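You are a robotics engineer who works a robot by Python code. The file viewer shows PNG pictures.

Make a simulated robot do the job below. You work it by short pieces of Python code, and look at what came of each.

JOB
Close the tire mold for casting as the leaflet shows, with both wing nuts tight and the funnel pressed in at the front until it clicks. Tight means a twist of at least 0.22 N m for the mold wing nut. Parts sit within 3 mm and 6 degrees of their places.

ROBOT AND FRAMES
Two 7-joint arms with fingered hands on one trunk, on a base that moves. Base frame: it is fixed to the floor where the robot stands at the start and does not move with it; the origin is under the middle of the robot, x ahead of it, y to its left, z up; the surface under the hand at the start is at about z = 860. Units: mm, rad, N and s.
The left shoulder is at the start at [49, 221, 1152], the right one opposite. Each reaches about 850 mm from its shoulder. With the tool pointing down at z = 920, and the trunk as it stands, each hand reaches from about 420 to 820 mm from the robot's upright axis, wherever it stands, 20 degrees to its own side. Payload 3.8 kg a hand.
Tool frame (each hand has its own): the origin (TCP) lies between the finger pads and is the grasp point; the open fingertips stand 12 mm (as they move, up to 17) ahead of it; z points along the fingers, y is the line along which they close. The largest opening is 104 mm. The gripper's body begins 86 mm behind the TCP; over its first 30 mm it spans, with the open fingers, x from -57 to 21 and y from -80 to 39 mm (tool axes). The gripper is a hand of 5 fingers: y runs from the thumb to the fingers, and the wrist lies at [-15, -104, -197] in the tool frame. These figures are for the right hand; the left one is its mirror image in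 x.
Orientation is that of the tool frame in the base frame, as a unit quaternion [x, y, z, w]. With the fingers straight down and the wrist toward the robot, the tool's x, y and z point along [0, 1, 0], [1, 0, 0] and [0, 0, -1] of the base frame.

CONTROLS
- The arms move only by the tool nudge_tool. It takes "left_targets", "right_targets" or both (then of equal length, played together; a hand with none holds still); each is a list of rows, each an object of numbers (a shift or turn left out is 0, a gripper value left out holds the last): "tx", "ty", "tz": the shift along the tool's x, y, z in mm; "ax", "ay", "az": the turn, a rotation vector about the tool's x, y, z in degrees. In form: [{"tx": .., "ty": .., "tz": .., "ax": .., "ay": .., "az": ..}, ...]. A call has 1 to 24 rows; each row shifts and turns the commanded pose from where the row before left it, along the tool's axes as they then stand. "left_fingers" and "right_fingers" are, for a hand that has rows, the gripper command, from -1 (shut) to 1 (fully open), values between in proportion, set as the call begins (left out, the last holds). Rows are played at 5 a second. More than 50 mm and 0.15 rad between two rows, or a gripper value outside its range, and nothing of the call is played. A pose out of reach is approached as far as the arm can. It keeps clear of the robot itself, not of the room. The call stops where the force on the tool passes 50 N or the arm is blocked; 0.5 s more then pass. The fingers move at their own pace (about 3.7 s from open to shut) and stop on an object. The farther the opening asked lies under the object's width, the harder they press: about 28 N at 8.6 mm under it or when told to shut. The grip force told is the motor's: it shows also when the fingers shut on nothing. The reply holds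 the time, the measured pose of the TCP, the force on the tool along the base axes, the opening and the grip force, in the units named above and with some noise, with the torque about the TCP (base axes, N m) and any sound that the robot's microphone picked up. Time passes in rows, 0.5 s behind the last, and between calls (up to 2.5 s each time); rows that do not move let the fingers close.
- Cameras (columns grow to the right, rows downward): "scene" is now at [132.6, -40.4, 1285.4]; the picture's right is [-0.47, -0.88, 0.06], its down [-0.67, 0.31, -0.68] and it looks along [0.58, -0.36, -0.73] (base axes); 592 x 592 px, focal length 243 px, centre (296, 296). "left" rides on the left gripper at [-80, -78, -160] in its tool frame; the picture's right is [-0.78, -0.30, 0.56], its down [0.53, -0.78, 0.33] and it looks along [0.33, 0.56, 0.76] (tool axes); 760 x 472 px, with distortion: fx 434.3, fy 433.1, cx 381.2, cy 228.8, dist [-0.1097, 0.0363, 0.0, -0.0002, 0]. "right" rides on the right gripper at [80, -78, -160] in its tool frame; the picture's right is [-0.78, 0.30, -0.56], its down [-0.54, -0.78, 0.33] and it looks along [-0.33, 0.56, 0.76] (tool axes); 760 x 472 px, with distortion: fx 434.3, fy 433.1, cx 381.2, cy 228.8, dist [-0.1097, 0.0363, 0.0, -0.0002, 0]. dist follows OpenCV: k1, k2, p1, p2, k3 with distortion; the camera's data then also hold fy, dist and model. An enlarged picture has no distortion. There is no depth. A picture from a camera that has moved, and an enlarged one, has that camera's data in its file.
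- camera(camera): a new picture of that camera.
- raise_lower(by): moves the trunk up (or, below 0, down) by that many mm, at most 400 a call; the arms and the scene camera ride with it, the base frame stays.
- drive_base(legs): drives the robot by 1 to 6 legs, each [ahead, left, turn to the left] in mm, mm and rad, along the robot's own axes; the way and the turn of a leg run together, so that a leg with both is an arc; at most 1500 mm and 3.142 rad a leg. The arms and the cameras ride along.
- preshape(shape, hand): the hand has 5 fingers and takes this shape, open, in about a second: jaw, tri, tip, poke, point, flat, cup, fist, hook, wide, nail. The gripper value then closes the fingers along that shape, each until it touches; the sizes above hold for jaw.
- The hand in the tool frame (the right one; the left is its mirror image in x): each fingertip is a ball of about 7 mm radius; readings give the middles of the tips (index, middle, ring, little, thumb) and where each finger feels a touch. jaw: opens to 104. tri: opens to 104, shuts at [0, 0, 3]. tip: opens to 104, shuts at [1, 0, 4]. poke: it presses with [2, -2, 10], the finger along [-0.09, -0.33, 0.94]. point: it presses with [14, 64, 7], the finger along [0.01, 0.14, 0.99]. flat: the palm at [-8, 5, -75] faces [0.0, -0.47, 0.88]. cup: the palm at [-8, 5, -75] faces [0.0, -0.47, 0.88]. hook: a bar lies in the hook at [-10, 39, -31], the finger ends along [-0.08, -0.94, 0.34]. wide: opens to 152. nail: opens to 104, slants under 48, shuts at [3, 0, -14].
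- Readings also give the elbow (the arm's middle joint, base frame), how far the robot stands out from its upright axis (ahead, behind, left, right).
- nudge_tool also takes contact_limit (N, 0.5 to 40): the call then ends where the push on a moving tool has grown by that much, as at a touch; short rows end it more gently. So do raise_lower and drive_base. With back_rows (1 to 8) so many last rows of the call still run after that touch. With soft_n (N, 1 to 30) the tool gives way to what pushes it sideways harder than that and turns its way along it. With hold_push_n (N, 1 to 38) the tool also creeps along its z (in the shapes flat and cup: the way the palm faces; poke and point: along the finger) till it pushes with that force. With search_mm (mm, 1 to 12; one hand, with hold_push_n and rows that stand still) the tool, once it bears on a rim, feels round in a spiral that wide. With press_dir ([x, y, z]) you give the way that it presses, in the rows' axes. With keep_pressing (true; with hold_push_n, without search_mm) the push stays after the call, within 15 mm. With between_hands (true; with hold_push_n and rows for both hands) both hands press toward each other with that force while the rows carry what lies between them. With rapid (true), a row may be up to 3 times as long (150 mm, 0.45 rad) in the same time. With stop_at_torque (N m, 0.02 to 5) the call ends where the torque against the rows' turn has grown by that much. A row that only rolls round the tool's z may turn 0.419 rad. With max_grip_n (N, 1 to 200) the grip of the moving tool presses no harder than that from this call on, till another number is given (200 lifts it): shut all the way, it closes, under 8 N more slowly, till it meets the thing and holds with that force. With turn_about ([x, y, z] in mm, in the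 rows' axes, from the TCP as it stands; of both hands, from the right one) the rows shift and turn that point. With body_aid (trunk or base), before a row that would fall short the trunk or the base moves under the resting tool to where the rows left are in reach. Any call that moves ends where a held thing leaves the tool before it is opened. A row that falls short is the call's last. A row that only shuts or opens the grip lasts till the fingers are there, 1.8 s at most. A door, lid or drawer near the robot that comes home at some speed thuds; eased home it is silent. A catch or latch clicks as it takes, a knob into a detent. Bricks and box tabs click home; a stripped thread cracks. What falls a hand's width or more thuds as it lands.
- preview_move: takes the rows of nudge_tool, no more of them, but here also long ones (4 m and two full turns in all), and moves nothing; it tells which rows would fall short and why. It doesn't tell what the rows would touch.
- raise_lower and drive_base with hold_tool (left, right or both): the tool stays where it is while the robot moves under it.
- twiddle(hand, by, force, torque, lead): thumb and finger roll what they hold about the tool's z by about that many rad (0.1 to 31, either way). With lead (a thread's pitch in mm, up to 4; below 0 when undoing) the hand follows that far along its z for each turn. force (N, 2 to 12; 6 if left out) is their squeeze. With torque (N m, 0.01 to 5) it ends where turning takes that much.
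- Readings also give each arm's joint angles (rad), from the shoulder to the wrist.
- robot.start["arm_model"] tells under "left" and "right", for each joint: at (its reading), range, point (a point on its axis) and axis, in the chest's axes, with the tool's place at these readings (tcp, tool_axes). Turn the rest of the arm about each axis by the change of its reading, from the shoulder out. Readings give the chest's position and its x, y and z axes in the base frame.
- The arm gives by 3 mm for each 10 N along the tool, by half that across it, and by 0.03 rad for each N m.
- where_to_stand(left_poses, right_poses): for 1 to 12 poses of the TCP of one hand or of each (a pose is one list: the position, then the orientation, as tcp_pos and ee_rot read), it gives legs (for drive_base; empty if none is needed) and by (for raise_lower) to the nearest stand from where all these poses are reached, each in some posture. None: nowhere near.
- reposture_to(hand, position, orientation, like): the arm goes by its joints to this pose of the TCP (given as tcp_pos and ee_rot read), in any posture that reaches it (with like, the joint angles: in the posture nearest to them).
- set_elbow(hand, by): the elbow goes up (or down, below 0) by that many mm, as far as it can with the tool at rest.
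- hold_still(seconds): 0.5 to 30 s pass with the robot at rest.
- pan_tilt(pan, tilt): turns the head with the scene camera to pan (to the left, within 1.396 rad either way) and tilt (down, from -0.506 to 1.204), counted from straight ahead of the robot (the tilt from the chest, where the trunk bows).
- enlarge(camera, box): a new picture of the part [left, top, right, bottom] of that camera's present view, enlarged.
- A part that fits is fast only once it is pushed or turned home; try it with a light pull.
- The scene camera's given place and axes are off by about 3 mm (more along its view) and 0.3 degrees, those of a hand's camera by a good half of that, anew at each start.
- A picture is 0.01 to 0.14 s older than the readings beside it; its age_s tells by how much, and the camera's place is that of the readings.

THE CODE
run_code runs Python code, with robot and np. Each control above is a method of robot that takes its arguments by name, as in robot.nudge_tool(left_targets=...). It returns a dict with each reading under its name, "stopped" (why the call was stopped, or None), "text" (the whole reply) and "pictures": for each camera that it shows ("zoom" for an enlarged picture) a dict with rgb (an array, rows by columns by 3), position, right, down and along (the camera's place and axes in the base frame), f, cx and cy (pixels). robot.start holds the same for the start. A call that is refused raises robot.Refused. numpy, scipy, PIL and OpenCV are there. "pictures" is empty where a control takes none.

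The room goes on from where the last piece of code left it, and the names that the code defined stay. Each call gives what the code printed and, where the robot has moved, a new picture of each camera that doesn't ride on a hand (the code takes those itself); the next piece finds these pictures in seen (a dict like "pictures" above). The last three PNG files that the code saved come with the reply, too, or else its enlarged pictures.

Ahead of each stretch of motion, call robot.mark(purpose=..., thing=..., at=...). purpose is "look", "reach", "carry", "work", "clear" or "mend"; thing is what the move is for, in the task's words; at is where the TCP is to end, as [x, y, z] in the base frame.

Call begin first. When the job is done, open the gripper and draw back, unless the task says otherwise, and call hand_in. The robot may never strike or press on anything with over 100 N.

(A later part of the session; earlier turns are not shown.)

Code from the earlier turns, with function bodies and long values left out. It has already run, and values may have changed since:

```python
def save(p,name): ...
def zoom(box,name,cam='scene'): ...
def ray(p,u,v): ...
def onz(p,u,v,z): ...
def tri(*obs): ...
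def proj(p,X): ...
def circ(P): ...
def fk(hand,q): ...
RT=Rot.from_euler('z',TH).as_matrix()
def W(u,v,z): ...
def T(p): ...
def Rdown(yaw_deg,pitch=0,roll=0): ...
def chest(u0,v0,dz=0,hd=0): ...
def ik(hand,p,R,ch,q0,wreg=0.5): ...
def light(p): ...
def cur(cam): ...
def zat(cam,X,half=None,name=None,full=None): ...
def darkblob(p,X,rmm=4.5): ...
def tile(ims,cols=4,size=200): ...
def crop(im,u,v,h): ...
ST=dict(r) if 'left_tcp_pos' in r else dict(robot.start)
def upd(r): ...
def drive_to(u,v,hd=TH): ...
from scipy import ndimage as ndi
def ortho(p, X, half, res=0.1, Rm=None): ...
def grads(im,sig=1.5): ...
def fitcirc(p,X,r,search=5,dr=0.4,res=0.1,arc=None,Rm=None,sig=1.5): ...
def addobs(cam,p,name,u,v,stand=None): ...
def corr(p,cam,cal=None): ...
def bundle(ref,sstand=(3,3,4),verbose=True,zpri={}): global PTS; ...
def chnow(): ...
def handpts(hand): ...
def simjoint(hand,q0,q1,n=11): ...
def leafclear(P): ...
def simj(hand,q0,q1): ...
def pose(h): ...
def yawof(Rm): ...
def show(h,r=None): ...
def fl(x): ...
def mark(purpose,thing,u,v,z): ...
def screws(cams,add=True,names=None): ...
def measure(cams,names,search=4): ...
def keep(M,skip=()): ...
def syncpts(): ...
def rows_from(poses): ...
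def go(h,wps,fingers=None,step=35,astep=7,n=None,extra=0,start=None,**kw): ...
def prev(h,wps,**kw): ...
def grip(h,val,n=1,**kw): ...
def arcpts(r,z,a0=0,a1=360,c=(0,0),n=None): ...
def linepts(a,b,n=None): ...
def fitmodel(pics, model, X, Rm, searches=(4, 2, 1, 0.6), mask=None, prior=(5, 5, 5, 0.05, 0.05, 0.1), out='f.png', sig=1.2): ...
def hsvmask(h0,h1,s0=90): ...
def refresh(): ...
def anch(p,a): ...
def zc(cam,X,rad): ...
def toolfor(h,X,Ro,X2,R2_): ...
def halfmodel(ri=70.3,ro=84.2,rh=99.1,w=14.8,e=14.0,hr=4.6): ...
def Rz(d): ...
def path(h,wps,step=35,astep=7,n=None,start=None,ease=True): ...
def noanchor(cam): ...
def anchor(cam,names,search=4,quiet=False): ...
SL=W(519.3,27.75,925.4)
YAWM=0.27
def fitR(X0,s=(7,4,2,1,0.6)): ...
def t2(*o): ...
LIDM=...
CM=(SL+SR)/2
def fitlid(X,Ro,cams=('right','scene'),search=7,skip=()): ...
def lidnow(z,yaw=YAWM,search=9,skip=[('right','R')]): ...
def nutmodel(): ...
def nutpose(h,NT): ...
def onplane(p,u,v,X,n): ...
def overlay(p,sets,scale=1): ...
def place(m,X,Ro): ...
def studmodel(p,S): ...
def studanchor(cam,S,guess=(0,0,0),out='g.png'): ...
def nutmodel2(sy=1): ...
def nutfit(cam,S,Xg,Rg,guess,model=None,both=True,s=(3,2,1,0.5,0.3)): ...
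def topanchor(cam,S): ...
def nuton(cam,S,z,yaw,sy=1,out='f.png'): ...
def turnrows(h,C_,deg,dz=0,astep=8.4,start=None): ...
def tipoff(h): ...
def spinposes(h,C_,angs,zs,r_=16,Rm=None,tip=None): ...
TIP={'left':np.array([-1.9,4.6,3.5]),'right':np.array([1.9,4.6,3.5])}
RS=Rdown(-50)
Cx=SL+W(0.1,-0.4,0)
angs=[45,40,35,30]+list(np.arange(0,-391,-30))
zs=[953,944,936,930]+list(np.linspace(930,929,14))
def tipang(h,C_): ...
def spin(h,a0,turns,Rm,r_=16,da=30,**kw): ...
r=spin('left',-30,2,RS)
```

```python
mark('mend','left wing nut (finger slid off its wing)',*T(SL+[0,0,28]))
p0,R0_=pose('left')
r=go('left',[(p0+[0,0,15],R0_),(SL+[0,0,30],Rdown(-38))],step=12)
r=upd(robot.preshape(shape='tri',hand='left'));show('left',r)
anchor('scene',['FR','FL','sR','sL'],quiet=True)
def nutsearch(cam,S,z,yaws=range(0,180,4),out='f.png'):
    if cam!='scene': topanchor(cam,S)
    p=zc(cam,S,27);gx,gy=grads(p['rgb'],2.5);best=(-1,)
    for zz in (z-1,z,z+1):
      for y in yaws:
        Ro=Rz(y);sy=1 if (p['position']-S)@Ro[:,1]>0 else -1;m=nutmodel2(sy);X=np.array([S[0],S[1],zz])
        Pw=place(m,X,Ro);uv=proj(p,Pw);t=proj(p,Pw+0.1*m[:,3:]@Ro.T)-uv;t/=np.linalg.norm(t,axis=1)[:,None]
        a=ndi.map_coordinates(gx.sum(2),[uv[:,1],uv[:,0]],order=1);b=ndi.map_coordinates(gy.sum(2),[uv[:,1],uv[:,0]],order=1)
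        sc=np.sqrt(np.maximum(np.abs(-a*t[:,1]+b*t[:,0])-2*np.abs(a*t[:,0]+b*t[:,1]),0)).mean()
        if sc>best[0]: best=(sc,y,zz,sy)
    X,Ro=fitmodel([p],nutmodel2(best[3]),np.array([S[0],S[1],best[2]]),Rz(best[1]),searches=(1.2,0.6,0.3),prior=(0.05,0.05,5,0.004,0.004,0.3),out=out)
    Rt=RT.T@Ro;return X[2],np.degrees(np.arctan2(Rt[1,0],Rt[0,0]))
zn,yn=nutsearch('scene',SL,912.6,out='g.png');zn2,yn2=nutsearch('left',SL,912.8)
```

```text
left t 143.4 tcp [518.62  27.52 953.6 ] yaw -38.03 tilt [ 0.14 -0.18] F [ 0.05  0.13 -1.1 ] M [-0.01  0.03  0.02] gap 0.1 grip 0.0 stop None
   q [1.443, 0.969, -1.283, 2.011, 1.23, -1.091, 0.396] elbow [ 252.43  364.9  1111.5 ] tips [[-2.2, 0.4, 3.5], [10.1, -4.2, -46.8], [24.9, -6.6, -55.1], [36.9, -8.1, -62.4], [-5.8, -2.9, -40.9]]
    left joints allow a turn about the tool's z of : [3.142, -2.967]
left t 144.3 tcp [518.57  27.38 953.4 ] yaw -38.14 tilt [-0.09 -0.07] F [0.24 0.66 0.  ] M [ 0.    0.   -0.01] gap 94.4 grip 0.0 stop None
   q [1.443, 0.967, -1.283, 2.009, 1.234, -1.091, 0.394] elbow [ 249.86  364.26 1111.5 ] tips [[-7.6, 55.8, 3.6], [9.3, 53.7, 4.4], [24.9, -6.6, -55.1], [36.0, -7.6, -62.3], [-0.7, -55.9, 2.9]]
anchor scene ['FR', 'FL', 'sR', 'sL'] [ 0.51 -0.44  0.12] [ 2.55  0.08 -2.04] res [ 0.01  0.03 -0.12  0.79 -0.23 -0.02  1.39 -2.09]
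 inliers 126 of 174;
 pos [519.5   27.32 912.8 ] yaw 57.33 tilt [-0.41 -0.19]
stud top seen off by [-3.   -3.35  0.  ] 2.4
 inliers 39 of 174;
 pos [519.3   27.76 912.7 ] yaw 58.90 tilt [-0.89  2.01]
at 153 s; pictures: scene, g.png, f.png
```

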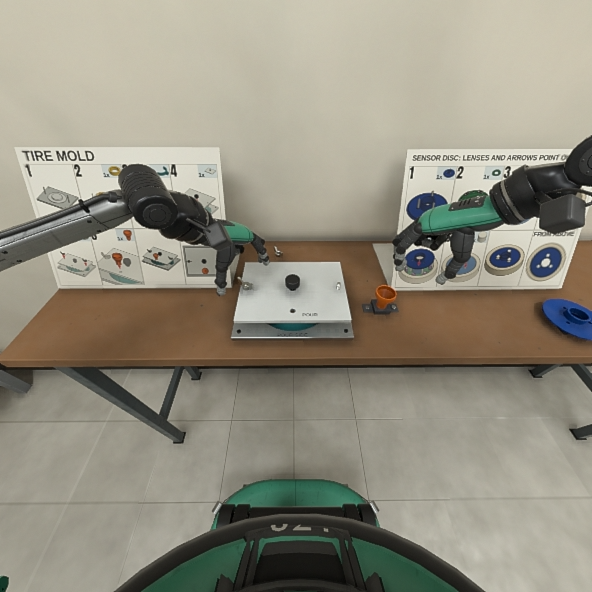

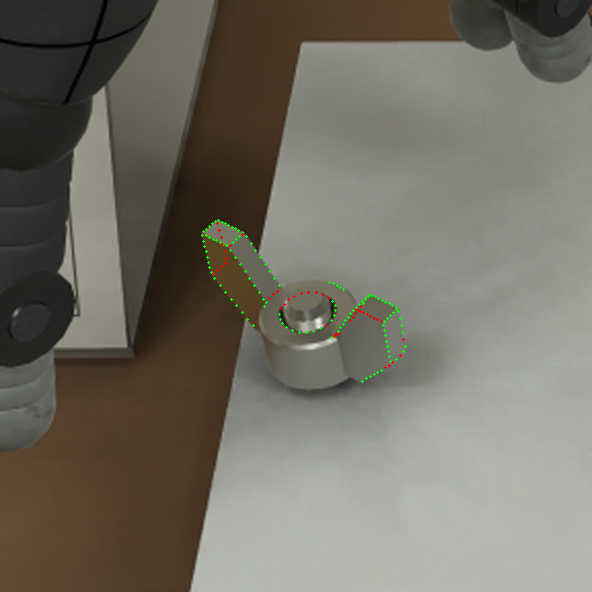

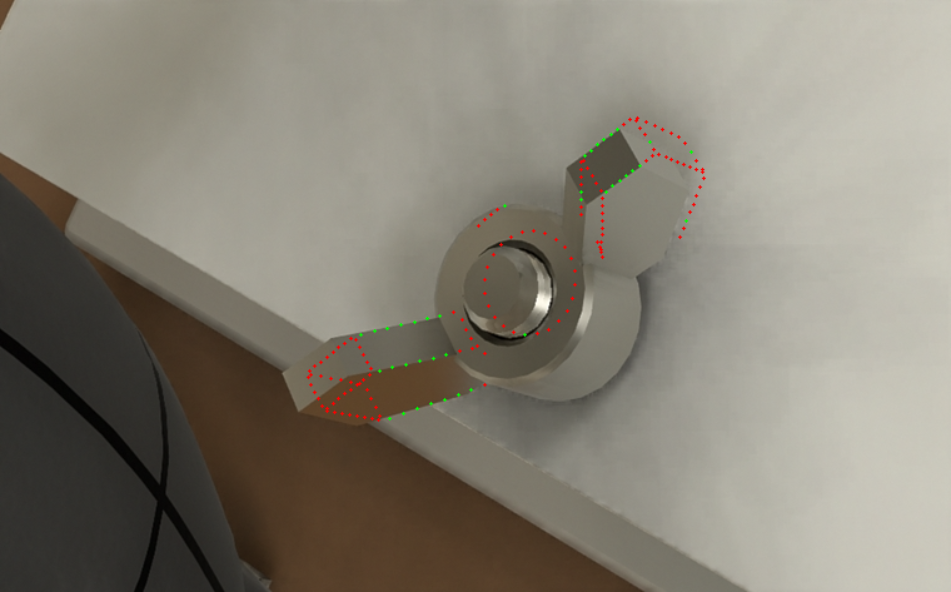

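```python
CT={'left':np.array([1.0,0.7,0]),'right':np.array([-1.0,0.7,0])}
Rg=Rdown(-32.5);g=np.array([SL[0],SL[1],924.0])+W(-0.5,-0.7,0)-Rg@CT['left']
mark('work','left wing nut',*T(g))
r=go('left',[(g,Rg)],fingers=-0.3,step=5)
r=grip('left',-1,max_grip_n=14)
def roll(h,deg,dz=0,da=15,fingers=None,**kw):
    n=int(np.ceil(abs(deg)/da-1e-6));w=np.ones(n+1);w[0]=w[-1]=0.5;w/=w.sum()
    rows=[{'az':float(deg*x)} for x in w]
    if dz: 
        for row,x in zip(rows,w): row['tz']=float(dz*x)
    a={h+'_targets':rows}
    if fingers is not None: a[h+'_fingers']=fingers
    r=upd(robot.nudge_tool(**a,turn_about=fl(CT[h]),**kw));show(h,r);return r
r=roll('left',120,stop_at_torque=0.2)
noanchor('left');save(zc('left',SL,27),'a.png')
```

```text
left t 155.2 tcp [517.27  25.68 923.6 ] yaw -32.47 tilt [-0.06  0.25] F [0.14 0.17 0.3 ] M [0. 0. 0.] gap 37.6 grip 0.1 stop None
   q [1.393, 0.958, -1.316, 2.035, 1.084, -1.084, 0.555] elbow [ 247.93  363.91 1100.  ] tips [[-8.0, 25.2, 4.1], [9.3, 25.1, 3.4], [24.9, -6.6, -55.1], [37.3, -7.3, -62.1], [-0.3, -25.8, 2.5]]
    left joints allow a turn about the tool's z of : [3.316, -2.793]
left t 157.3 tcp [516.73  23.99 923.8 ] yaw -32.47 tilt [0.01 0.16] F [ 0.38 -2.47  0.  ] M [-0.01 -0.03 -0.03] gap 10.5 grip 10.7 stop None
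   q [1.393, 0.956, -1.316, 2.037, 1.082, -1.084, 0.555] elbow [ 251.68  363.67 1101.7 ] tips [[-9.0, 8.1, 3.9], [8.5, 10.2, 3.9], [23.8, -6.4, -60.9], [35.8, -6.7, -67.3], [-0.8, -13.5, 1.7]]
    left_mean force : [0.18, -0.84, 0.68]
    left_touch : [[-5.5, 6.9, 4.0], [7.8, 6.0, 3.3], None, None, [0.7, -8.5, 2.8]]
    right_mean force : [0.09, -0.01, 0.16]
    left joints allow a turn about the tool's z of : [3.316, -2.793]
left t 159.6 tcp [518.36  27.61 922.7 ] yaw -152.18 tilt [-0.18 -0.18] F [-3.23 -0.4   1.  ] M [-0.03  0.05  0.04] gap 7.2 grip 13.7 stop None
   q [1.496, 0.426, -1.29, 1.1, 1.929, -1.902, -1.887] elbow [ 337.84  237.19 1104.9 ] tips [[-9.0, 8.1, 3.9], [10.4, 9.5, 3.8], [26.7, -4.1, -64.7], [37.0, -5.9, -69.6], [-0.8, -13.5, 1.7]]
    left_touch : [[-7.9, 5.4, 4.8], [7.7, 5.5, 4.9], None, None, [0.4, -7.6, 1.6]]
    left joints allow a turn about the tool's z of : [1.222, -4.887]
at 160 s; pictures: scene, a.png
```

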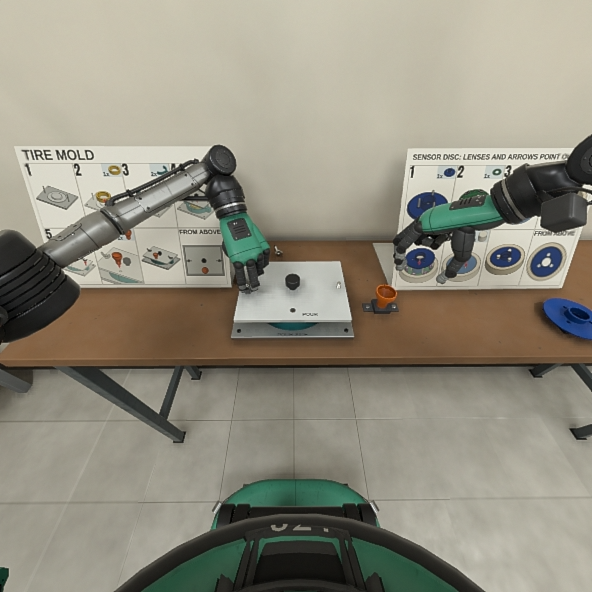

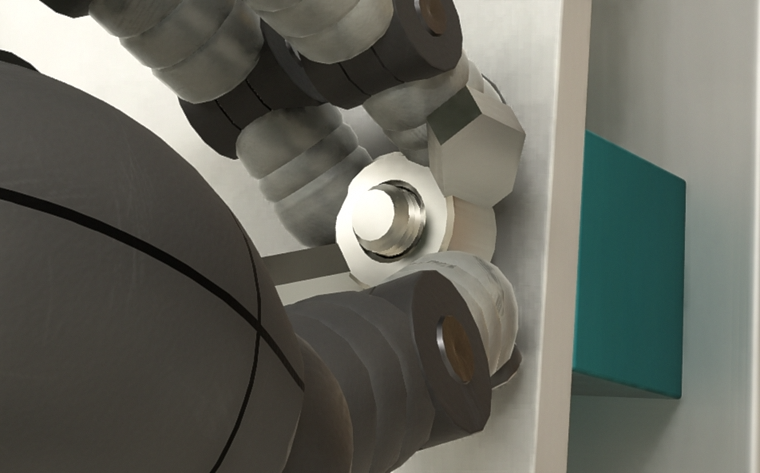

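```python
def wingyaw(h,S,z,out='f.png'):
    noanchor(h);p=zc(h,S,27);y0=yawof(pose(h)[1])+90;best=None
    gx,gy=grads(p['rgb'],2.5);gx=gx.sum(2);gy=gy.sum(2);m=nutmodel2(1)
    best=(-1,)
    for y in y0+np.arange(-20,21,4):
      Ro=Rz(y);Pw=place(m,np.array([S[0],S[1],z]),Ro);uv0=proj(p,Pw);t=proj(p,Pw+0.1*m[:,3:]@Ro.T)-uv0;t/=np.linalg.norm(t,axis=1)[:,None]
      for du in np.arange(-4,4.1,0.5):
        for dv in np.arange(-4,4.1,0.5):
          uv=proj(p,Pw+W(du,dv,0));a=ndi.map_coordinates(gx,[uv[:,1],uv[:,0]],order=0);b=ndi.map_coordinates(gy,[uv[:,1],uv[:,0]],order=0)
          sc=np.sqrt(np.maximum(np.abs(-a*t[:,1]+b*t[:,0])-2*np.abs(a*t[:,0]+b*t[:,1]),0)).mean()
          if sc>best[0]: best=(sc,y,du,dv)
    X,Ro=fitmodel([p],m,np.array([S[0],S[1],z])+W(best[2],best[3],0),Rz(best[1]),searches=(1.2,0.6,0.3),prior=(5,5,0.01,0.004,0.004,0.3),out=out)
    Rt=RT.T@Ro;y=np.degrees(np.arctan2(Rt[1,0],Rt[0,0]));pp,Rm=pose(h)
    lag=(y-y0+180)%360-180;print(' wing lag %.1f'%lag,'nut in tool',Rm.T@(X-pp));return X,lag
r=grip('left',-0.1)
X,lag=wingyaw('left',SL,912.3,'g.png')
r=roll('left',-(180+lag),da=20)
X,lag=wingyaw('left',SL,912.3)
```

```text
left t 161.3 tcp [519.42  28.88 922.5 ] yaw -152.51 tilt [-0.11  0.04] F [ 0.44 -0.24  2.4 ] M [ 0.01  0.06 -0.01] gap 52.6 grip 10.0 stop None
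   q [1.497, 0.424, -1.292, 1.096, 1.923, -1.906, -1.894] elbow [ 337.84  237.19 1104.9 ] tips [[-9.2, 32.1, 3.7], [9.1, 32.8, 3.8], [24.5, -7.5, -55.9], [36.2, -7.9, -62.7], [0.3, -35.3, 3.1]]
    left_mean force : [-0.95, 0.54, 1.35]
    left_touch : [[-12.0, 33.8, 11.8], [12.2, 31.5, 11.9], None, None, None]
    right_mean force : [0.25, -0.18, -0.18]
    left joints allow a turn about the tool's z of : [1.222, -4.887]
 inliers 120 of 174;
 pos [518.88  26.57 912.3 ] yaw -54.89 tilt [0.08 0.15]
 wing lag 7.6 nut in tool [ 1.81  1.54 10.2 ]
left t 164.0 tcp [518.43  25.55 924.4 ] yaw 35.13 tilt [ 0.22 -0.06] F [-0.51  1.09 -0.3 ] M [0.03 0.01 0.02] gap 46.7 grip 0.0 stop None
   q [1.419, 0.613, -1.36, 1.957, 0.731, -1.88, 1.778] elbow [ 311.22  285.03 1085.7 ] tips [[-9.1, 30.9, 3.9], [8.5, 30.7, 4.5], [24.5, -7.5, -55.9], [36.2, -7.9, -62.7], [0.1, -32.1, 3.1]]
    left joints allow a turn about the tool's z of : [4.363, -1.396]
 inliers 115 of 174;
 pos [518.46  28.26 912.3 ] yaw 125.17 tilt [ 0.15 -0.29]
 wing lag 0.0 nut in tool [ 2.23  1.55 12.1 ]
at 164 s; pictures: scene, g.png, f.png
```

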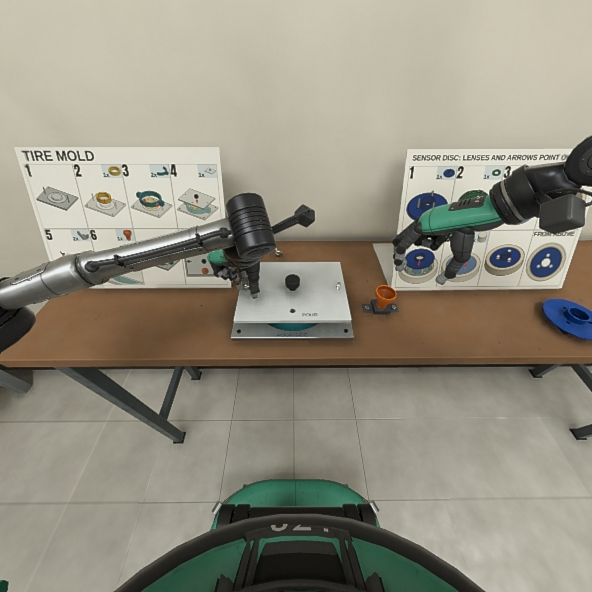

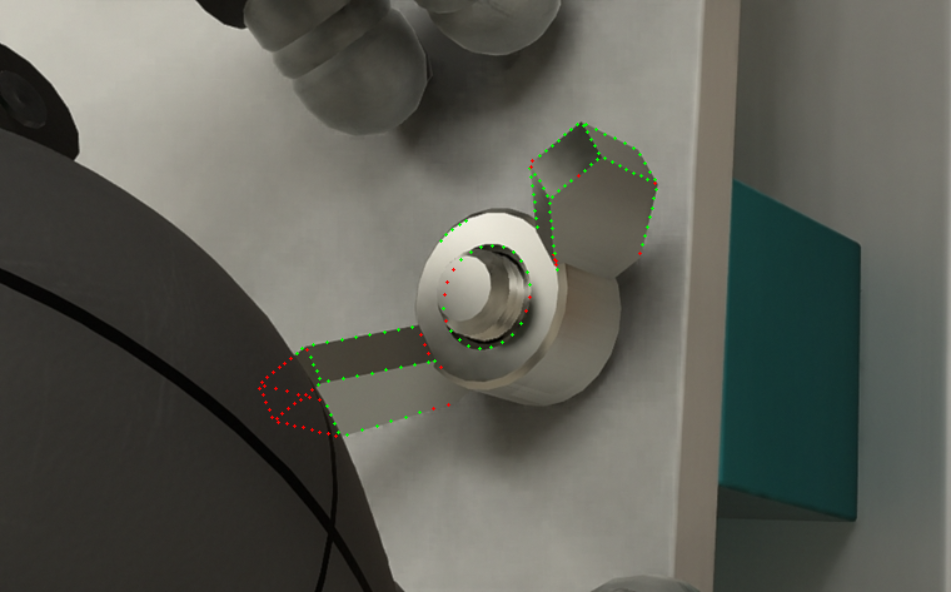

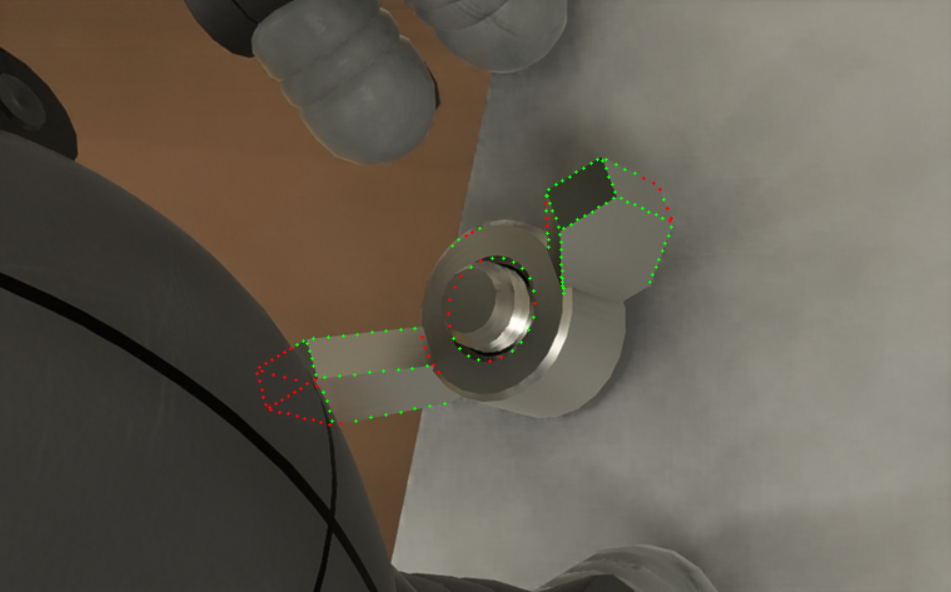

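```python
def show(h,r=None):
    p,Rm=pose(h)
    print(h,'t',ST['time_s'],'tcp',T(p),'yaw %.1f'%yawof(Rm),'tilt',np.degrees(T(Rm[:,2])[:2]),'F',T(ST[h+'_ft_force']),'M',T(ST[h+'_moment']),'gap',ST[h+'_finger_gap'],'grip',ST[h+'_gripper_force'],'stop',ST['stopped'])
    if r is not None:
        o='right' if h=='left' else 'left'
        for k in r:
            if k not in robot.start and not k.startswith(o) and 'joints allow' not in k and not k.startswith('stopped'): print('     ',k,':',r[k])
zn=912.35
for i in range(3):
    r=grip('left',-1,max_grip_n=14)
    r=roll('left',187,dz=-0.6 if i==0 else 0,stop_at_torque=0.2)
    if r['stopped']: break
    zn-=0.625
    r=grip('left',-0.15)
    X,lag=wingyaw('left',SL,zn,'g.png')
    if not -5<lag<20: break
    r=roll('left',-(180+lag),da=20)
else:
    X,lag=wingyaw('left',SL,zn)
    anchor('scene',['FR','FL','sR'],quiet=True);save(zc('scene',SL,27),'a.png')
```

```text
left t 166.3 tcp [518.52  25.37 924.6 ] yaw 34.9 tilt [-0.05  0.25] F [ 1.43 -1.43  1.4 ] M [ 0.05 -0.03  0.  ] gap 6.0 grip 13.5 stop None
      left_mean force : [0.34, -0.52, 1.55]
      left_touch : [[-5.2, 5.4, 4.8], [8.1, 6.8, 4.8], None, None, [1.2, -8.0, 3.4]]
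left t 169.7 tcp [518.42  28.19 923.6 ] yaw -151.9 tilt [-0.18 -0.18] F [-3.61  0.42  0.7 ] M [-0.    0.08  0.07] gap 6.8 grip 13.8 stop None
      left_touch : [[-7.0, 6.3, 6.3], [7.6, 7.4, 5.0], None, None, [1.5, -8.7, 3.5]]
left t 171.5 tcp [518.79  28.59 923.4 ] yaw -151.8 tilt [-0.15 -0.07] F [-0.67  0.02  1.4 ] M [-0.03  0.03 -0.01] gap 45.0 grip 0.0 stop None
      left_mean force : [-0.62, 0.61, 1.16]
      left_touch : [[-12.6, 30.3, 12.5], [12.7, 28.4, 11.5], None, None, None]
 inliers 112 of 174;
 pos [518.92  28.42 911.72] yaw -58.69 tilt [0.24 0.34]
 wing lag 3.1 nut in tool [ 0.21 -0.07 11.67]
left t 174.2 tcp [518.5  24.7 923.8] yaw 31.2 tilt [ 0.19 -0.18] F [-0.5  -0.12  0.5 ] M [-0.04  0.01  0.01] gap 44.5 grip 0.1 stop None
      left_touch : [None, None, None, None, [-4.6, -34.2, 12.2]]
left t 176.5 tcp [518.74  23.71 924.1 ] yaw 31.1 tilt [ 0.11 -0.03] F [ 1.85 -1.13  0.7 ] M [ 0.02 -0.    0.01] gap 9.2 grip 10.2 stop None
      left_mean force : [0.26, -0.46, 1.52]
      left_touch : [[-4.5, 6.1, 3.8], [7.4, 7.8, 4.0], None, None, [0.5, -8.8, 2.4]]
left t 179.7 tcp [517.85  27.05 924.4 ] yaw -155.3 tilt [-0.43  0.16] F [-2.89  0.76  1.4 ] M [0.01 0.04 0.05] gap 8.3 grip 14.1 stop None
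      left_touch : [[-6.6, 6.5, 6.4], [7.7, 6.3, 3.9], None, None, [1.0, -9.3, 3.5]]
left t 181.8 tcp [520.24  27.6  923.5 ] yaw -155.4 tilt [-0.24  0.33] F [0.55 0.48 1.6 ] M [-0.02 -0.02 -0.02] gap 41.9 grip 0.1 stop None
      left_mean force : [-0.4, 0.52, 1.31]
      left_touch : [None, None, None, None, [-1.0, -30.4, 12.3]]
 inliers 115 of 174;
 pos [518.01  28.29 911.1 ] yaw -62.03 tilt [0.25 0.15]
 wing lag 3.4 nut in tool [-1.46  1.73 12.41]
left t 184.5 tcp [519.15  24.24 924.2 ] yaw 27.7 tilt [ 0.47 -0.04] F [ 0.83 -0.61  1.  ] M [-0.02  0.04  0.  ] gap 44.6 grip 0.0 stop None
      left_touch : [None, None, None, None, [-3.9, -33.2, 11.8]]
left t 187.0 tcp [518.87  23.66 924.2 ] yaw 27.7 tilt [0.18 0.18] F [-1.32 -2.15  1.1 ] M [-0.02  0.01  0.01] gap 8.5 grip 14.0 stop None
      left_mean force : [-0.61, -0.43, 2.22]
      left_touch : [[-3.4, 7.1, 2.9], [7.8, 6.4, 3.8], None, None, [0.7, -9.3, 3.6]]
left t 189.3 tcp [519.26  26.38 925.5 ] yaw -77.0 tilt [ 0.51 -0.43] F [ 1.46 -0.53 -2.3 ] M [ 0.   -0.03  0.16] gap 8.8 grip 14.5 stop stopped in row 9 (left hand): the torque grew by the amount asked; the commanded pose is now the measured one
      left_touch : [[-11.0, 9.2, 3.2], [5.4, 5.8, 3.5], None, None, [-0.2, -6.7, 2.5]]
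at 189 s; pictures: scene, g.png
```

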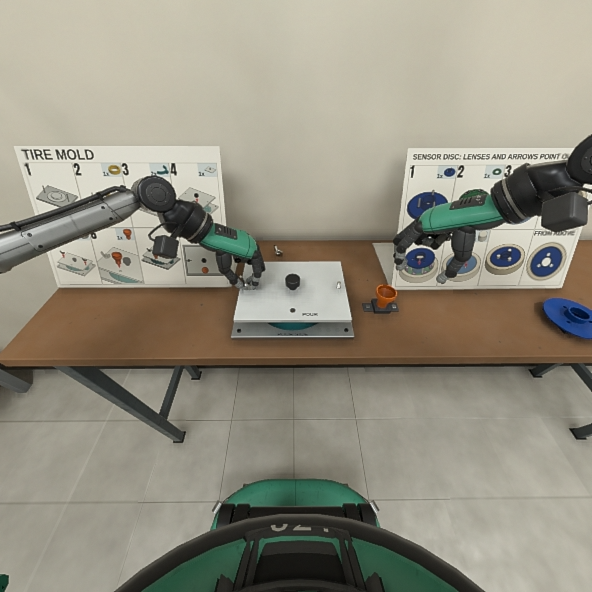

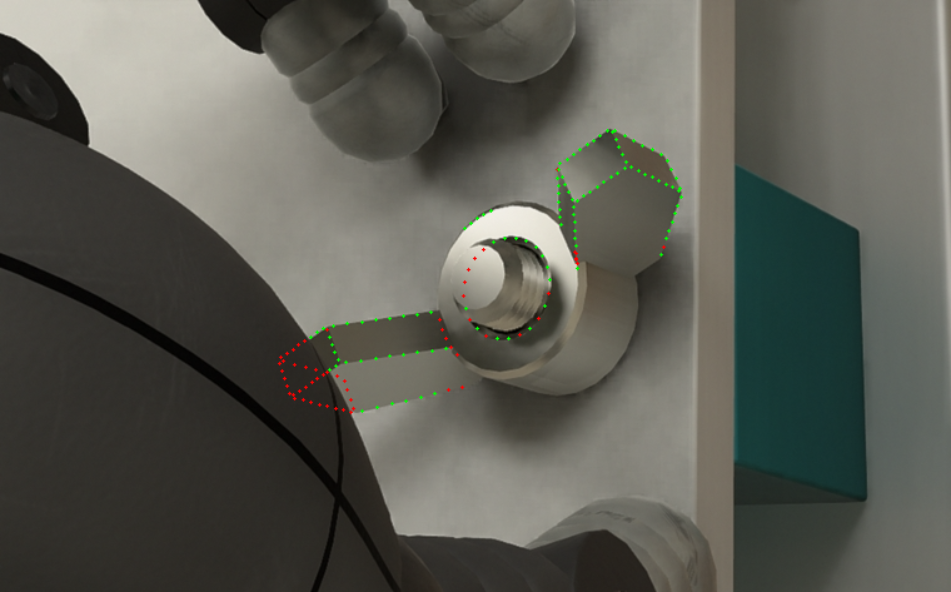

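```python
anchor('scene',['FR','FL','sR'],quiet=True)
zn,yn=nutsearch('scene',SL,910.8,out='g.png')
X,lag=wingyaw('left',SL,zn)
save(zc('scene',SL,15),'a.png')
anchor('right',['FR','sR','h1','h2'],quiet=True)
X0=np.array([CM[0],CM[1],909.8])
Xl,Rl=fitmodel([zc('right',X0+W(-10,-40,0),100),zc('scene',X0,135)],LIDM[24:],X0,Rz(YAWM),searches=(2,1,0.6),out='h.png')
```

```text
anchor scene ['FR', 'FL', 'sR'] [-0.17  0.11  0.09] [ 0.09 -0.22  0.15] res [-0.05 -0.02 -0.    0.03  0.06 -0.01]
 inliers 127 of 174;
 pos [519.29  27.77 910.12] yaw 42.66 tilt [-0.21  0.01]
 inliers 44 of 174;
 pos [518.56  25.08 910.12] yaw -4.55 tilt [ 0.02 -0.01]
 wing lag -17.5 nut in tool [-1.09  0.96 15.38]
anchor right ['FR', 'sR', 'h1', 'h2'] [ 0.12 -1.31 -1.21] [-0.94 -0.28  1.42] res [-0.16  0.12  0.08  0.03  0.14 -0.02 -0.07 -0.11]
 inliers 93 of 228; inliers 136 of 228;
 pos [519.76 -72.02 909.2 ] yaw 0.11 tilt [ 0.44 -0.16]
at 189 s; pictures: f.png, a.png, h.png
```

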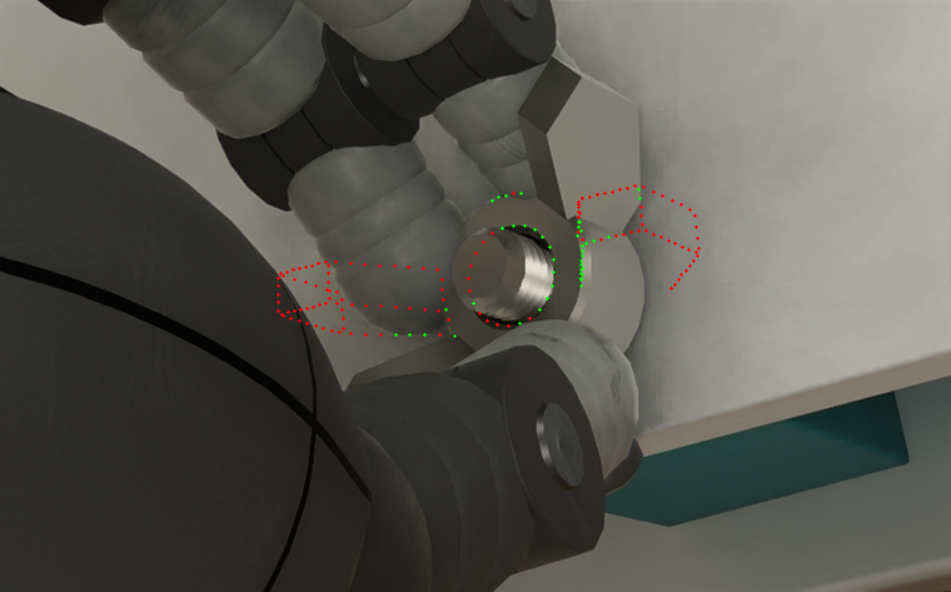

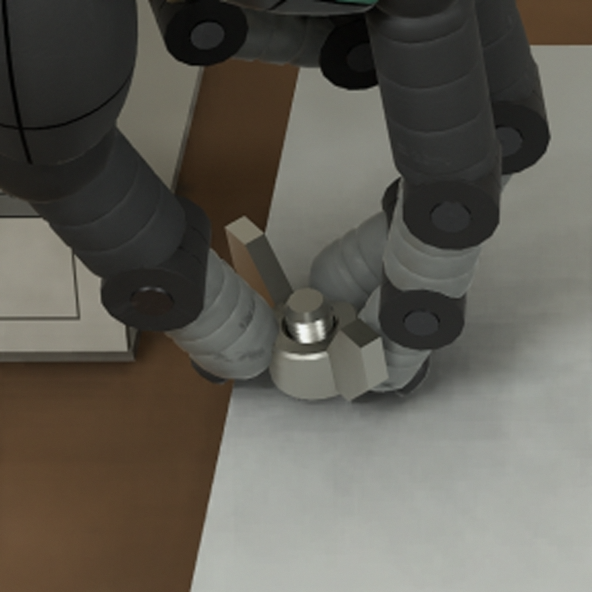

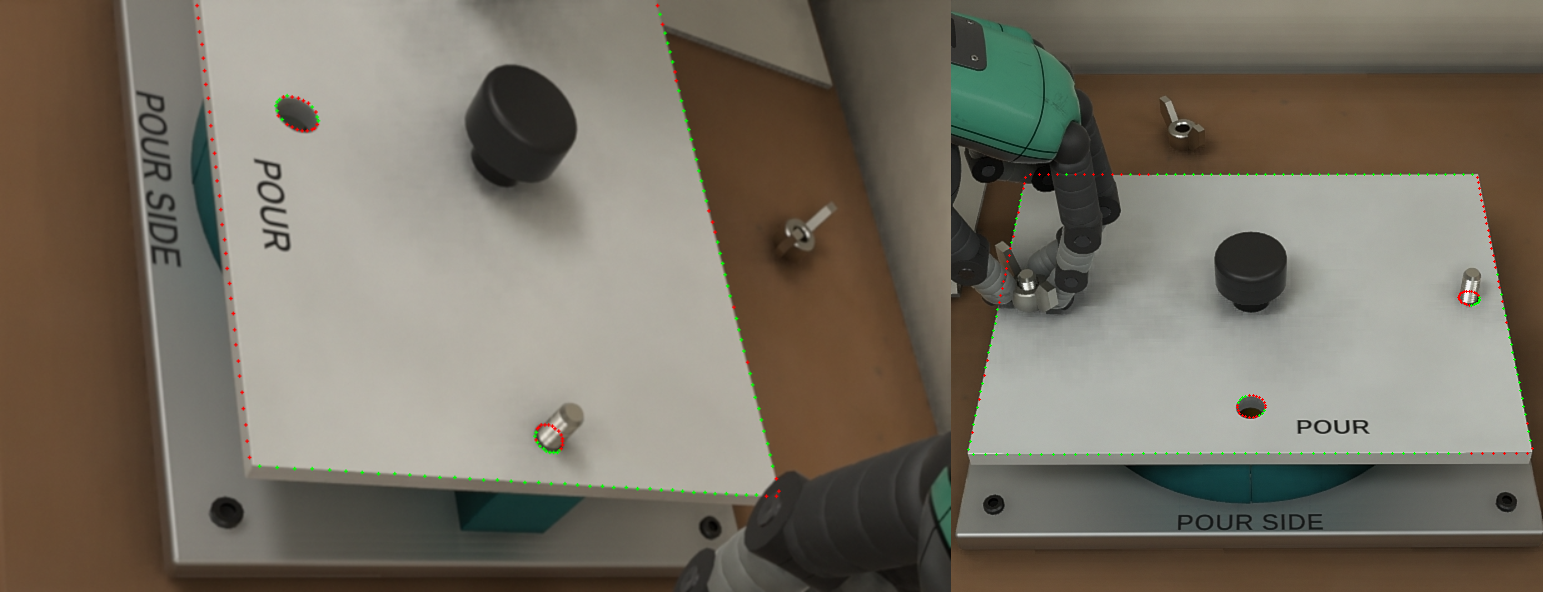

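```python
rows=[{'az':0}]*2+[{'az':2.0}]*10+[{'az':0}]*3
r=upd(robot.nudge_tool(left_targets=rows,left_fingers=-1,max_grip_n=28,turn_about=fl(CT['left']),stop_at_torque=0.17));show('left',r)
anchor('scene',['FR','FL','sR'],quiet=True)
zn,yn=nutsearch('scene',SL,910.2,out='g.png')
save(zc('left',SL,27),'a.png')
```

```text
left t 192.8 tcp [521.49  27.75 925.3 ] yaw -97.0 tilt [ 0.51 -0.27] F [6.15 0.76 0.8 ] M [-0.06 -0.05  0.09] gap 4.3 grip 28.3 stop None
      left_mean force : [6.17, -2.58, 0.46]
      left_touch : [[-8.5, 9.8, 4.7], [6.2, 1.2, 2.1], None, None, [1.4, -4.3, 2.1]]
anchor scene ['FR', 'FL', 'sR'] [-0.14  0.07  0.06] [ 0.03 -0.21  0.06] res [-0.05 -0.    0.    0.02  0.04 -0.02]
 inliers 83 of 174;
 pos [519.26  27.85 910.08] yaw 21.58 tilt [-0.21 -0.09]
at 193 s; pictures: scene, g.png, a.png
```

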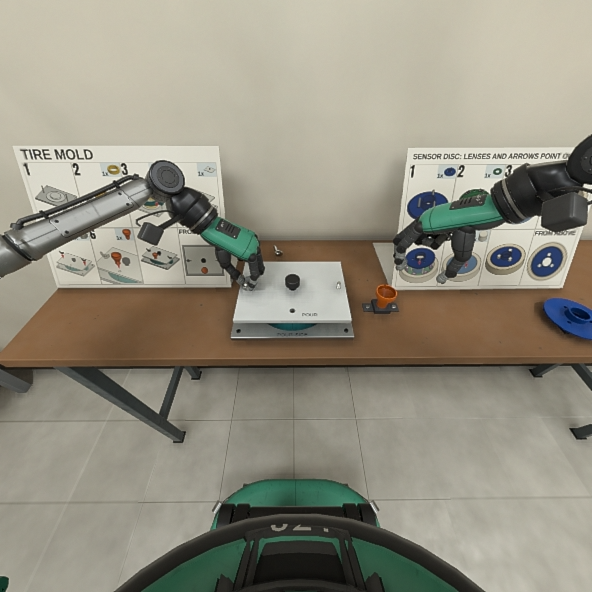

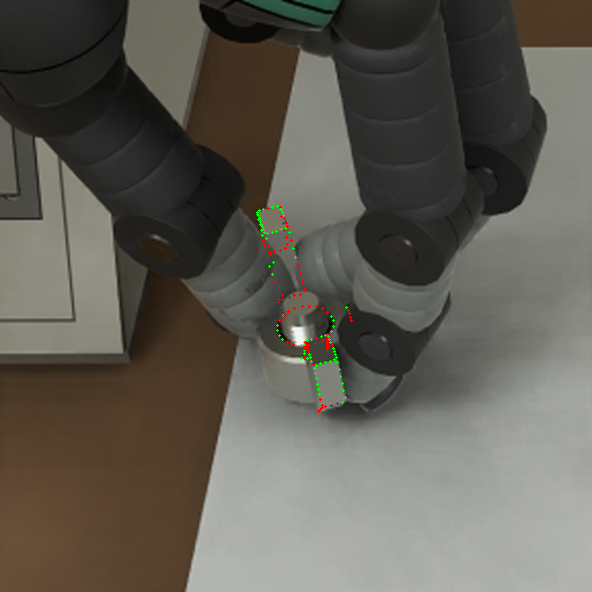

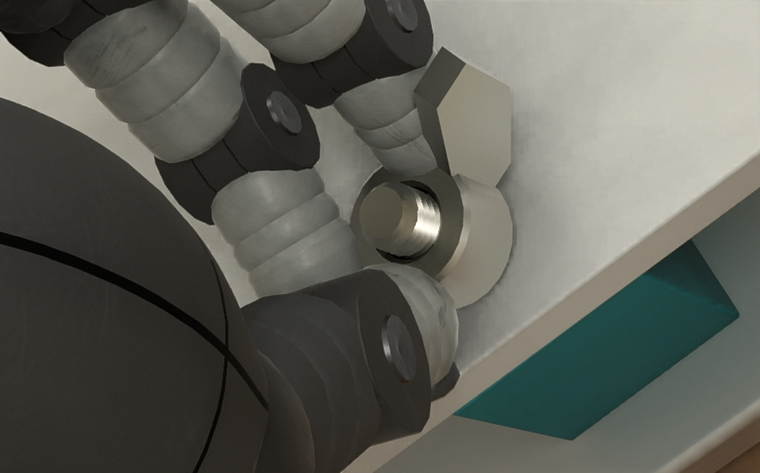

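```python
p,Rm=pose('left');noanchor('left');so=topanchor('left',SL);c=Rm.T@(SL+so-p);print('stud in tool',c)
rows=[{'az':3.0}]*14
r=upd(robot.nudge_tool(left_targets=rows,turn_about=[float(c[0]),float(c[1]),0],stop_at_torque=0.2));show('left',r)
anchor('scene',['FR','FL','sR'],quiet=True)
zn,yn=nutsearch('scene',SL,910.0,out='g.png')
noanchor('left');save(zc('left',SL,27),'a.png')
```

```text
stud top seen off by [-1.45 -2.3   0.  ] 2.8
stud in tool [-3.33  2.73 -0.12]
left t 195.8 tcp [526.41  23.08 925.8 ] yaw -129.0 tilt [ 0.85 -0.57] F [ 5.42 -1.23 -1.  ] M [-0.05 -0.04  0.29] gap 4.2 grip 27.7 stop stopped in row 12 (left hand): the torque grew by the amount asked; the commanded pose is now the measured one
      left_touch : [[-10.3, 12.3, 5.6], None, None, None, [-4.9, -7.2, 3.4]]
anchor scene ['FR', 'FL', 'sR'] [-0.21  0.12  0.18] [-0.01 -0.18  0.23] res [-0.03 -0.   -0.    0.02  0.03 -0.02]
 inliers 42 of 174;
 pos [519.3   27.76 910.04] yaw 28.09 tilt [-0.9  -0.35]
at 196 s; pictures: scene, g.png, a.png
```

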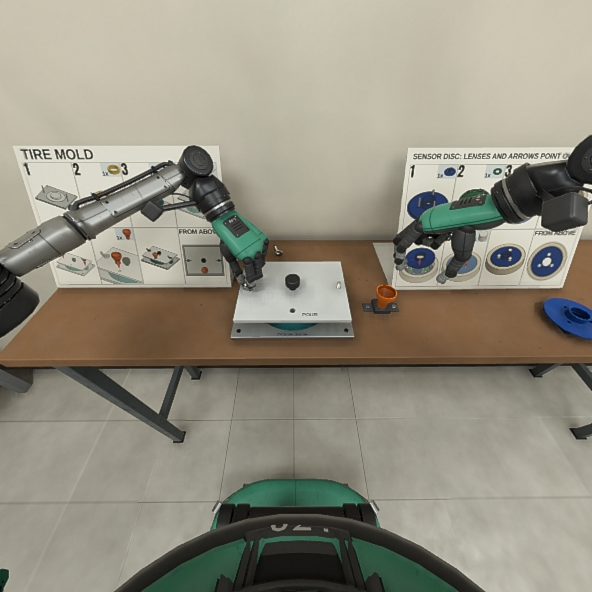

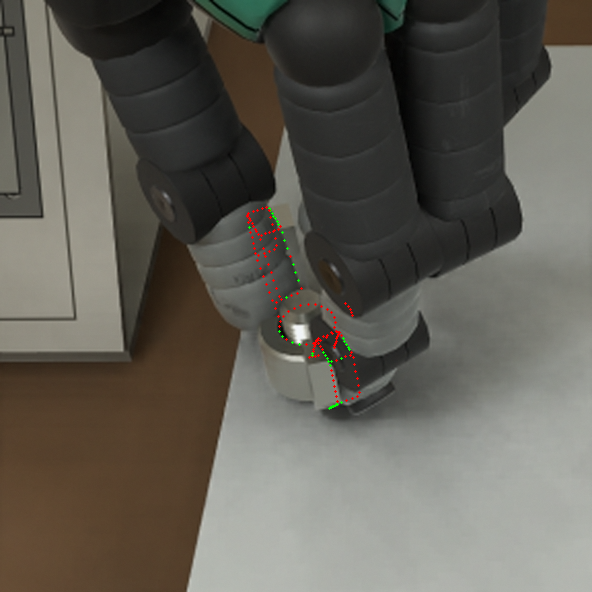

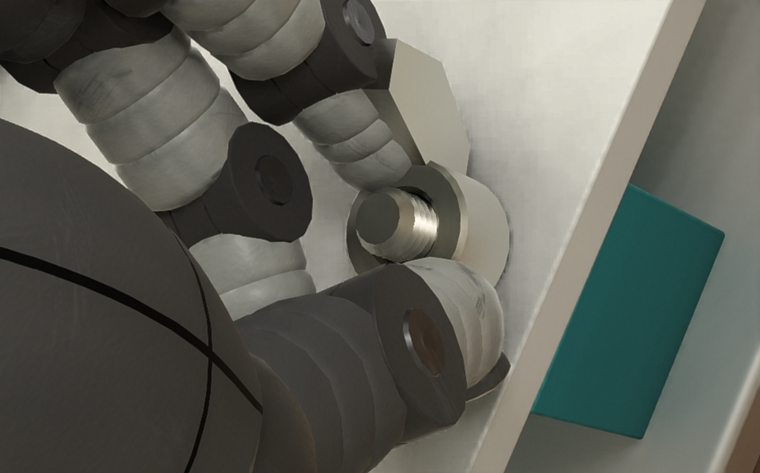

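```python
p,Rm=pose('left');c=Rm.T@(SL+W(-0.8,-1.5,0)-p);print(c)
rows=[{'az':1.5}]*5+[{'az':0}]*2
r=upd(robot.nudge_tool(left_targets=rows,turn_about=[float(c[0]),float(c[1]),0],stop_at_torque=0.07));show('left',r)
anchor('scene',['FR','FL','sR'],quiet=True)
zn,yn=nutsearch('scene',SL,910.0,yaws=range(0,24,2),out='g.png')
```

```text
[-8.15  2.51  0.25]
left t 197.2 tcp [525.97  23.1  925.8 ] yaw -133.2 tilt [ 1.15 -0.77] F [ 2.59 -0.12 -1.1 ] M [-0.09  0.    0.41] gap 4.2 grip 28.0 stop stopped in row 5 (left hand): the torque grew by the amount asked; the commanded pose is now the measured one
      left_touch : [[-10.0, 11.7, 5.1], None, None, None, [-3.7, -6.9, 3.5]]
anchor scene ['FR', 'FL', 'sR'] [-0.15  0.11  0.08] [ 0.03 -0.18  0.15] res [-0.04 -0.    0.    0.02  0.04 -0.02]
 inliers 43 of 174;
 pos [519.3   27.75 909.26] yaw 18.59 tilt [ 0.24 -0.58]
at 197 s; pictures: scene, g.png
```

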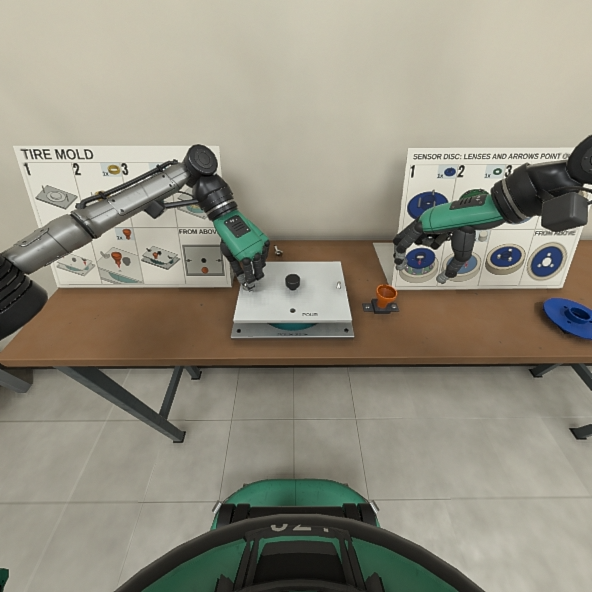

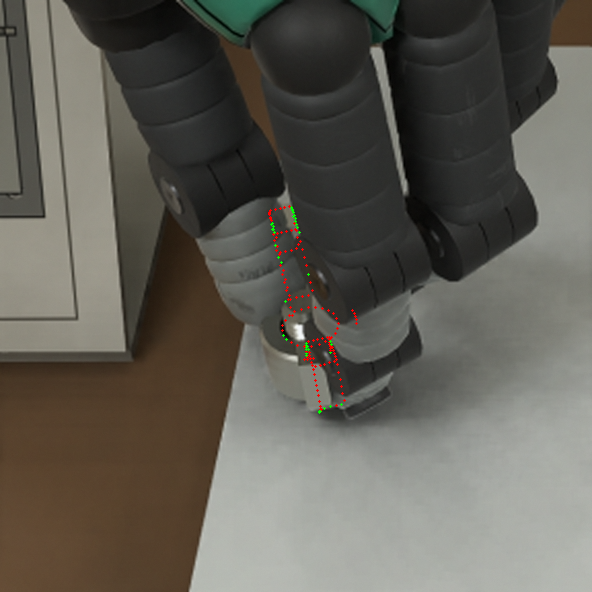

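```python
mark('clear','left wing nut',560,100,985)
rows=[{'az':-4}]*4+[{'az':0}]
r=upd(robot.nudge_tool(left_targets=rows,left_fingers=-0.42,turn_about=[float(c[0]),float(c[1]),0]));show('left',r)
p0,R0_=pose('left')
r=go('left',[(p0+[0,0,30],R0_),(W(525,60,985),Rdown(-40))],step=18,astep=8.3)
anchor('scene',['FR','FL','sR'],quiet=True)
zL,yL=nutsearch('scene',SL,910.0,out='g.png')
mark('reach','far wing nut',699,-31,872)
r=drive_to(25,-255);show('left',r);print(T(ST['chest position']))
anchor('scene',['FR','FL','sR'],quiet=True);noanchor('left')
Xf0=W(699.2,-31,859.5)
save(cur('left'),'a.png')
pf=zc('scene',Xf0+[0,0,10],30);save(pf,'b.png')
```

```text
left t 198.7 tcp [524.77  24.97 926.3 ] yaw -118.4 tilt [ 1.25 -0.38] F [-0.4   0.15  0.7 ] M [-0.02  0.01 -0.01] gap 30.8 grip 0.0 stop None
left t 201.7 tcp [527.48  61.17 985.2 ] yaw -39.6 tilt [ 0.14 -0.18] F [0.06 0.58 0.1 ] M [ 0.   -0.01  0.02] gap 30.7 grip 0.1 stop None
anchor scene ['FR', 'FL', 'sR'] [-0.12  0.01  0.06] [ 0.1  -0.21  0.06] res [-0.06 -0.03 -0.01  0.03  0.07  0.01]
 inliers 101 of 174;
 pos [519.3   27.75 910.27] yaw 6.77 tilt [-0.33 -0.06]
leg [7.958574840734631, -174.50637253879106, 0.00041301625341194637]
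left t 203.6 tcp [ 533.09 -113.39  984.6 ] yaw -39.7 tilt [0.25 0.05] F [ 0.27 -0.1   0.  ] M [ 0.02 -0.01 -0.03] gap 30.7 grip 0.0 stop None
[  32.26 -253.81 1155.5 ]
anchor scene ['FR', 'FL', 'sR'] [-0.17 -0.54  0.42] [ 0.28  0.12 -0.07] res [ 0.01 -0.03 -0.02  0.    0.02  0.03]
at 204 s; pictures: scene, g.png, a.png, b.png
```

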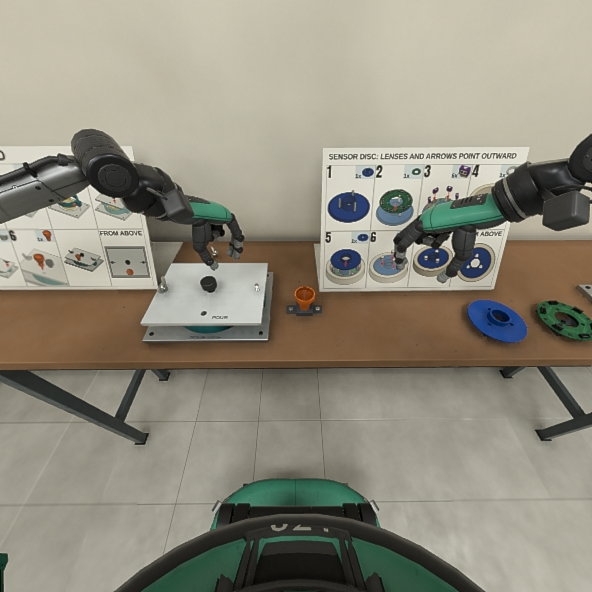

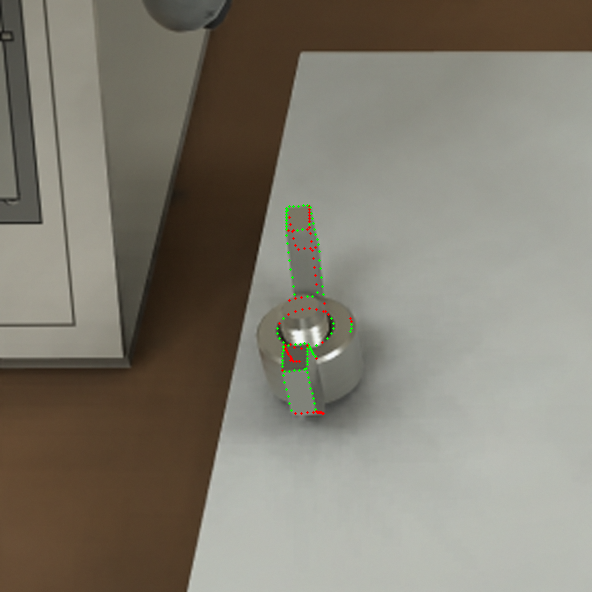

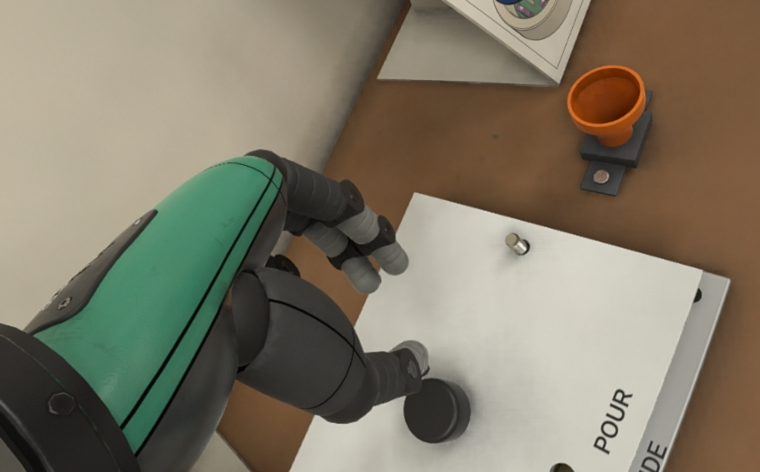

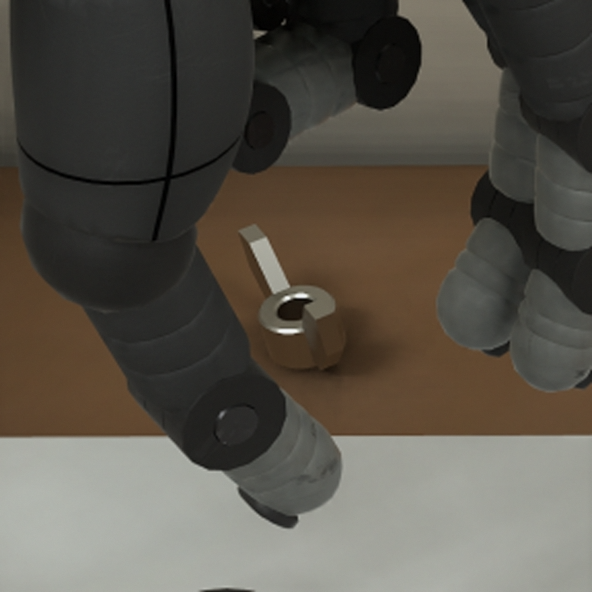

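```python
RF=Rdown(-29,-3);gF=Xf0-RF@[1.0,0,12.3]
wps=[(gF+W(-25,-10,85),RF),(gF+[0,0,24],RF)]
rp=prev('left',wps+[(gF,RF)])
r=go('left',wps,step=28)
noanchor('left');save(cur('left'),'a.png')
Xn,Rn=fitmodel([zc('left',Xf0+[0,0,10],26)],nutmodel2(-1),Xf0,Rz(37),searches=(3,2,1,0.5,0.3),prior=(5,5,0.001,0.001,0.001,0.1))
zoom([100,140,280,290],'b.png');
```

```text
every row is in reach
left fingertips at the last pose, as now bent (base frame): [[626.0, -345.0, 869.0], [640.0, -334.0, 869.0], [635.0, -299.0, 927.0], [643.0, -291.0, 932.0], [607.0, -303.0, 868.0]]
left t 206.1 tcp [696.91 -28.09 896.1 ] yaw -29.1 tilt [ 2.21 -1.7 ] F [ 0.02 -0.98  0.3 ] M [-0.01 -0.    0.  ] gap 30.7 grip 0.0 stop None
 inliers 121 of 174;
 pos [698.37 -32.01 859.5 ] yaw 37.30 tilt [-0.01 -0.  ]
at 206 s; pictures: scene, a.png, f.png, b.png
```

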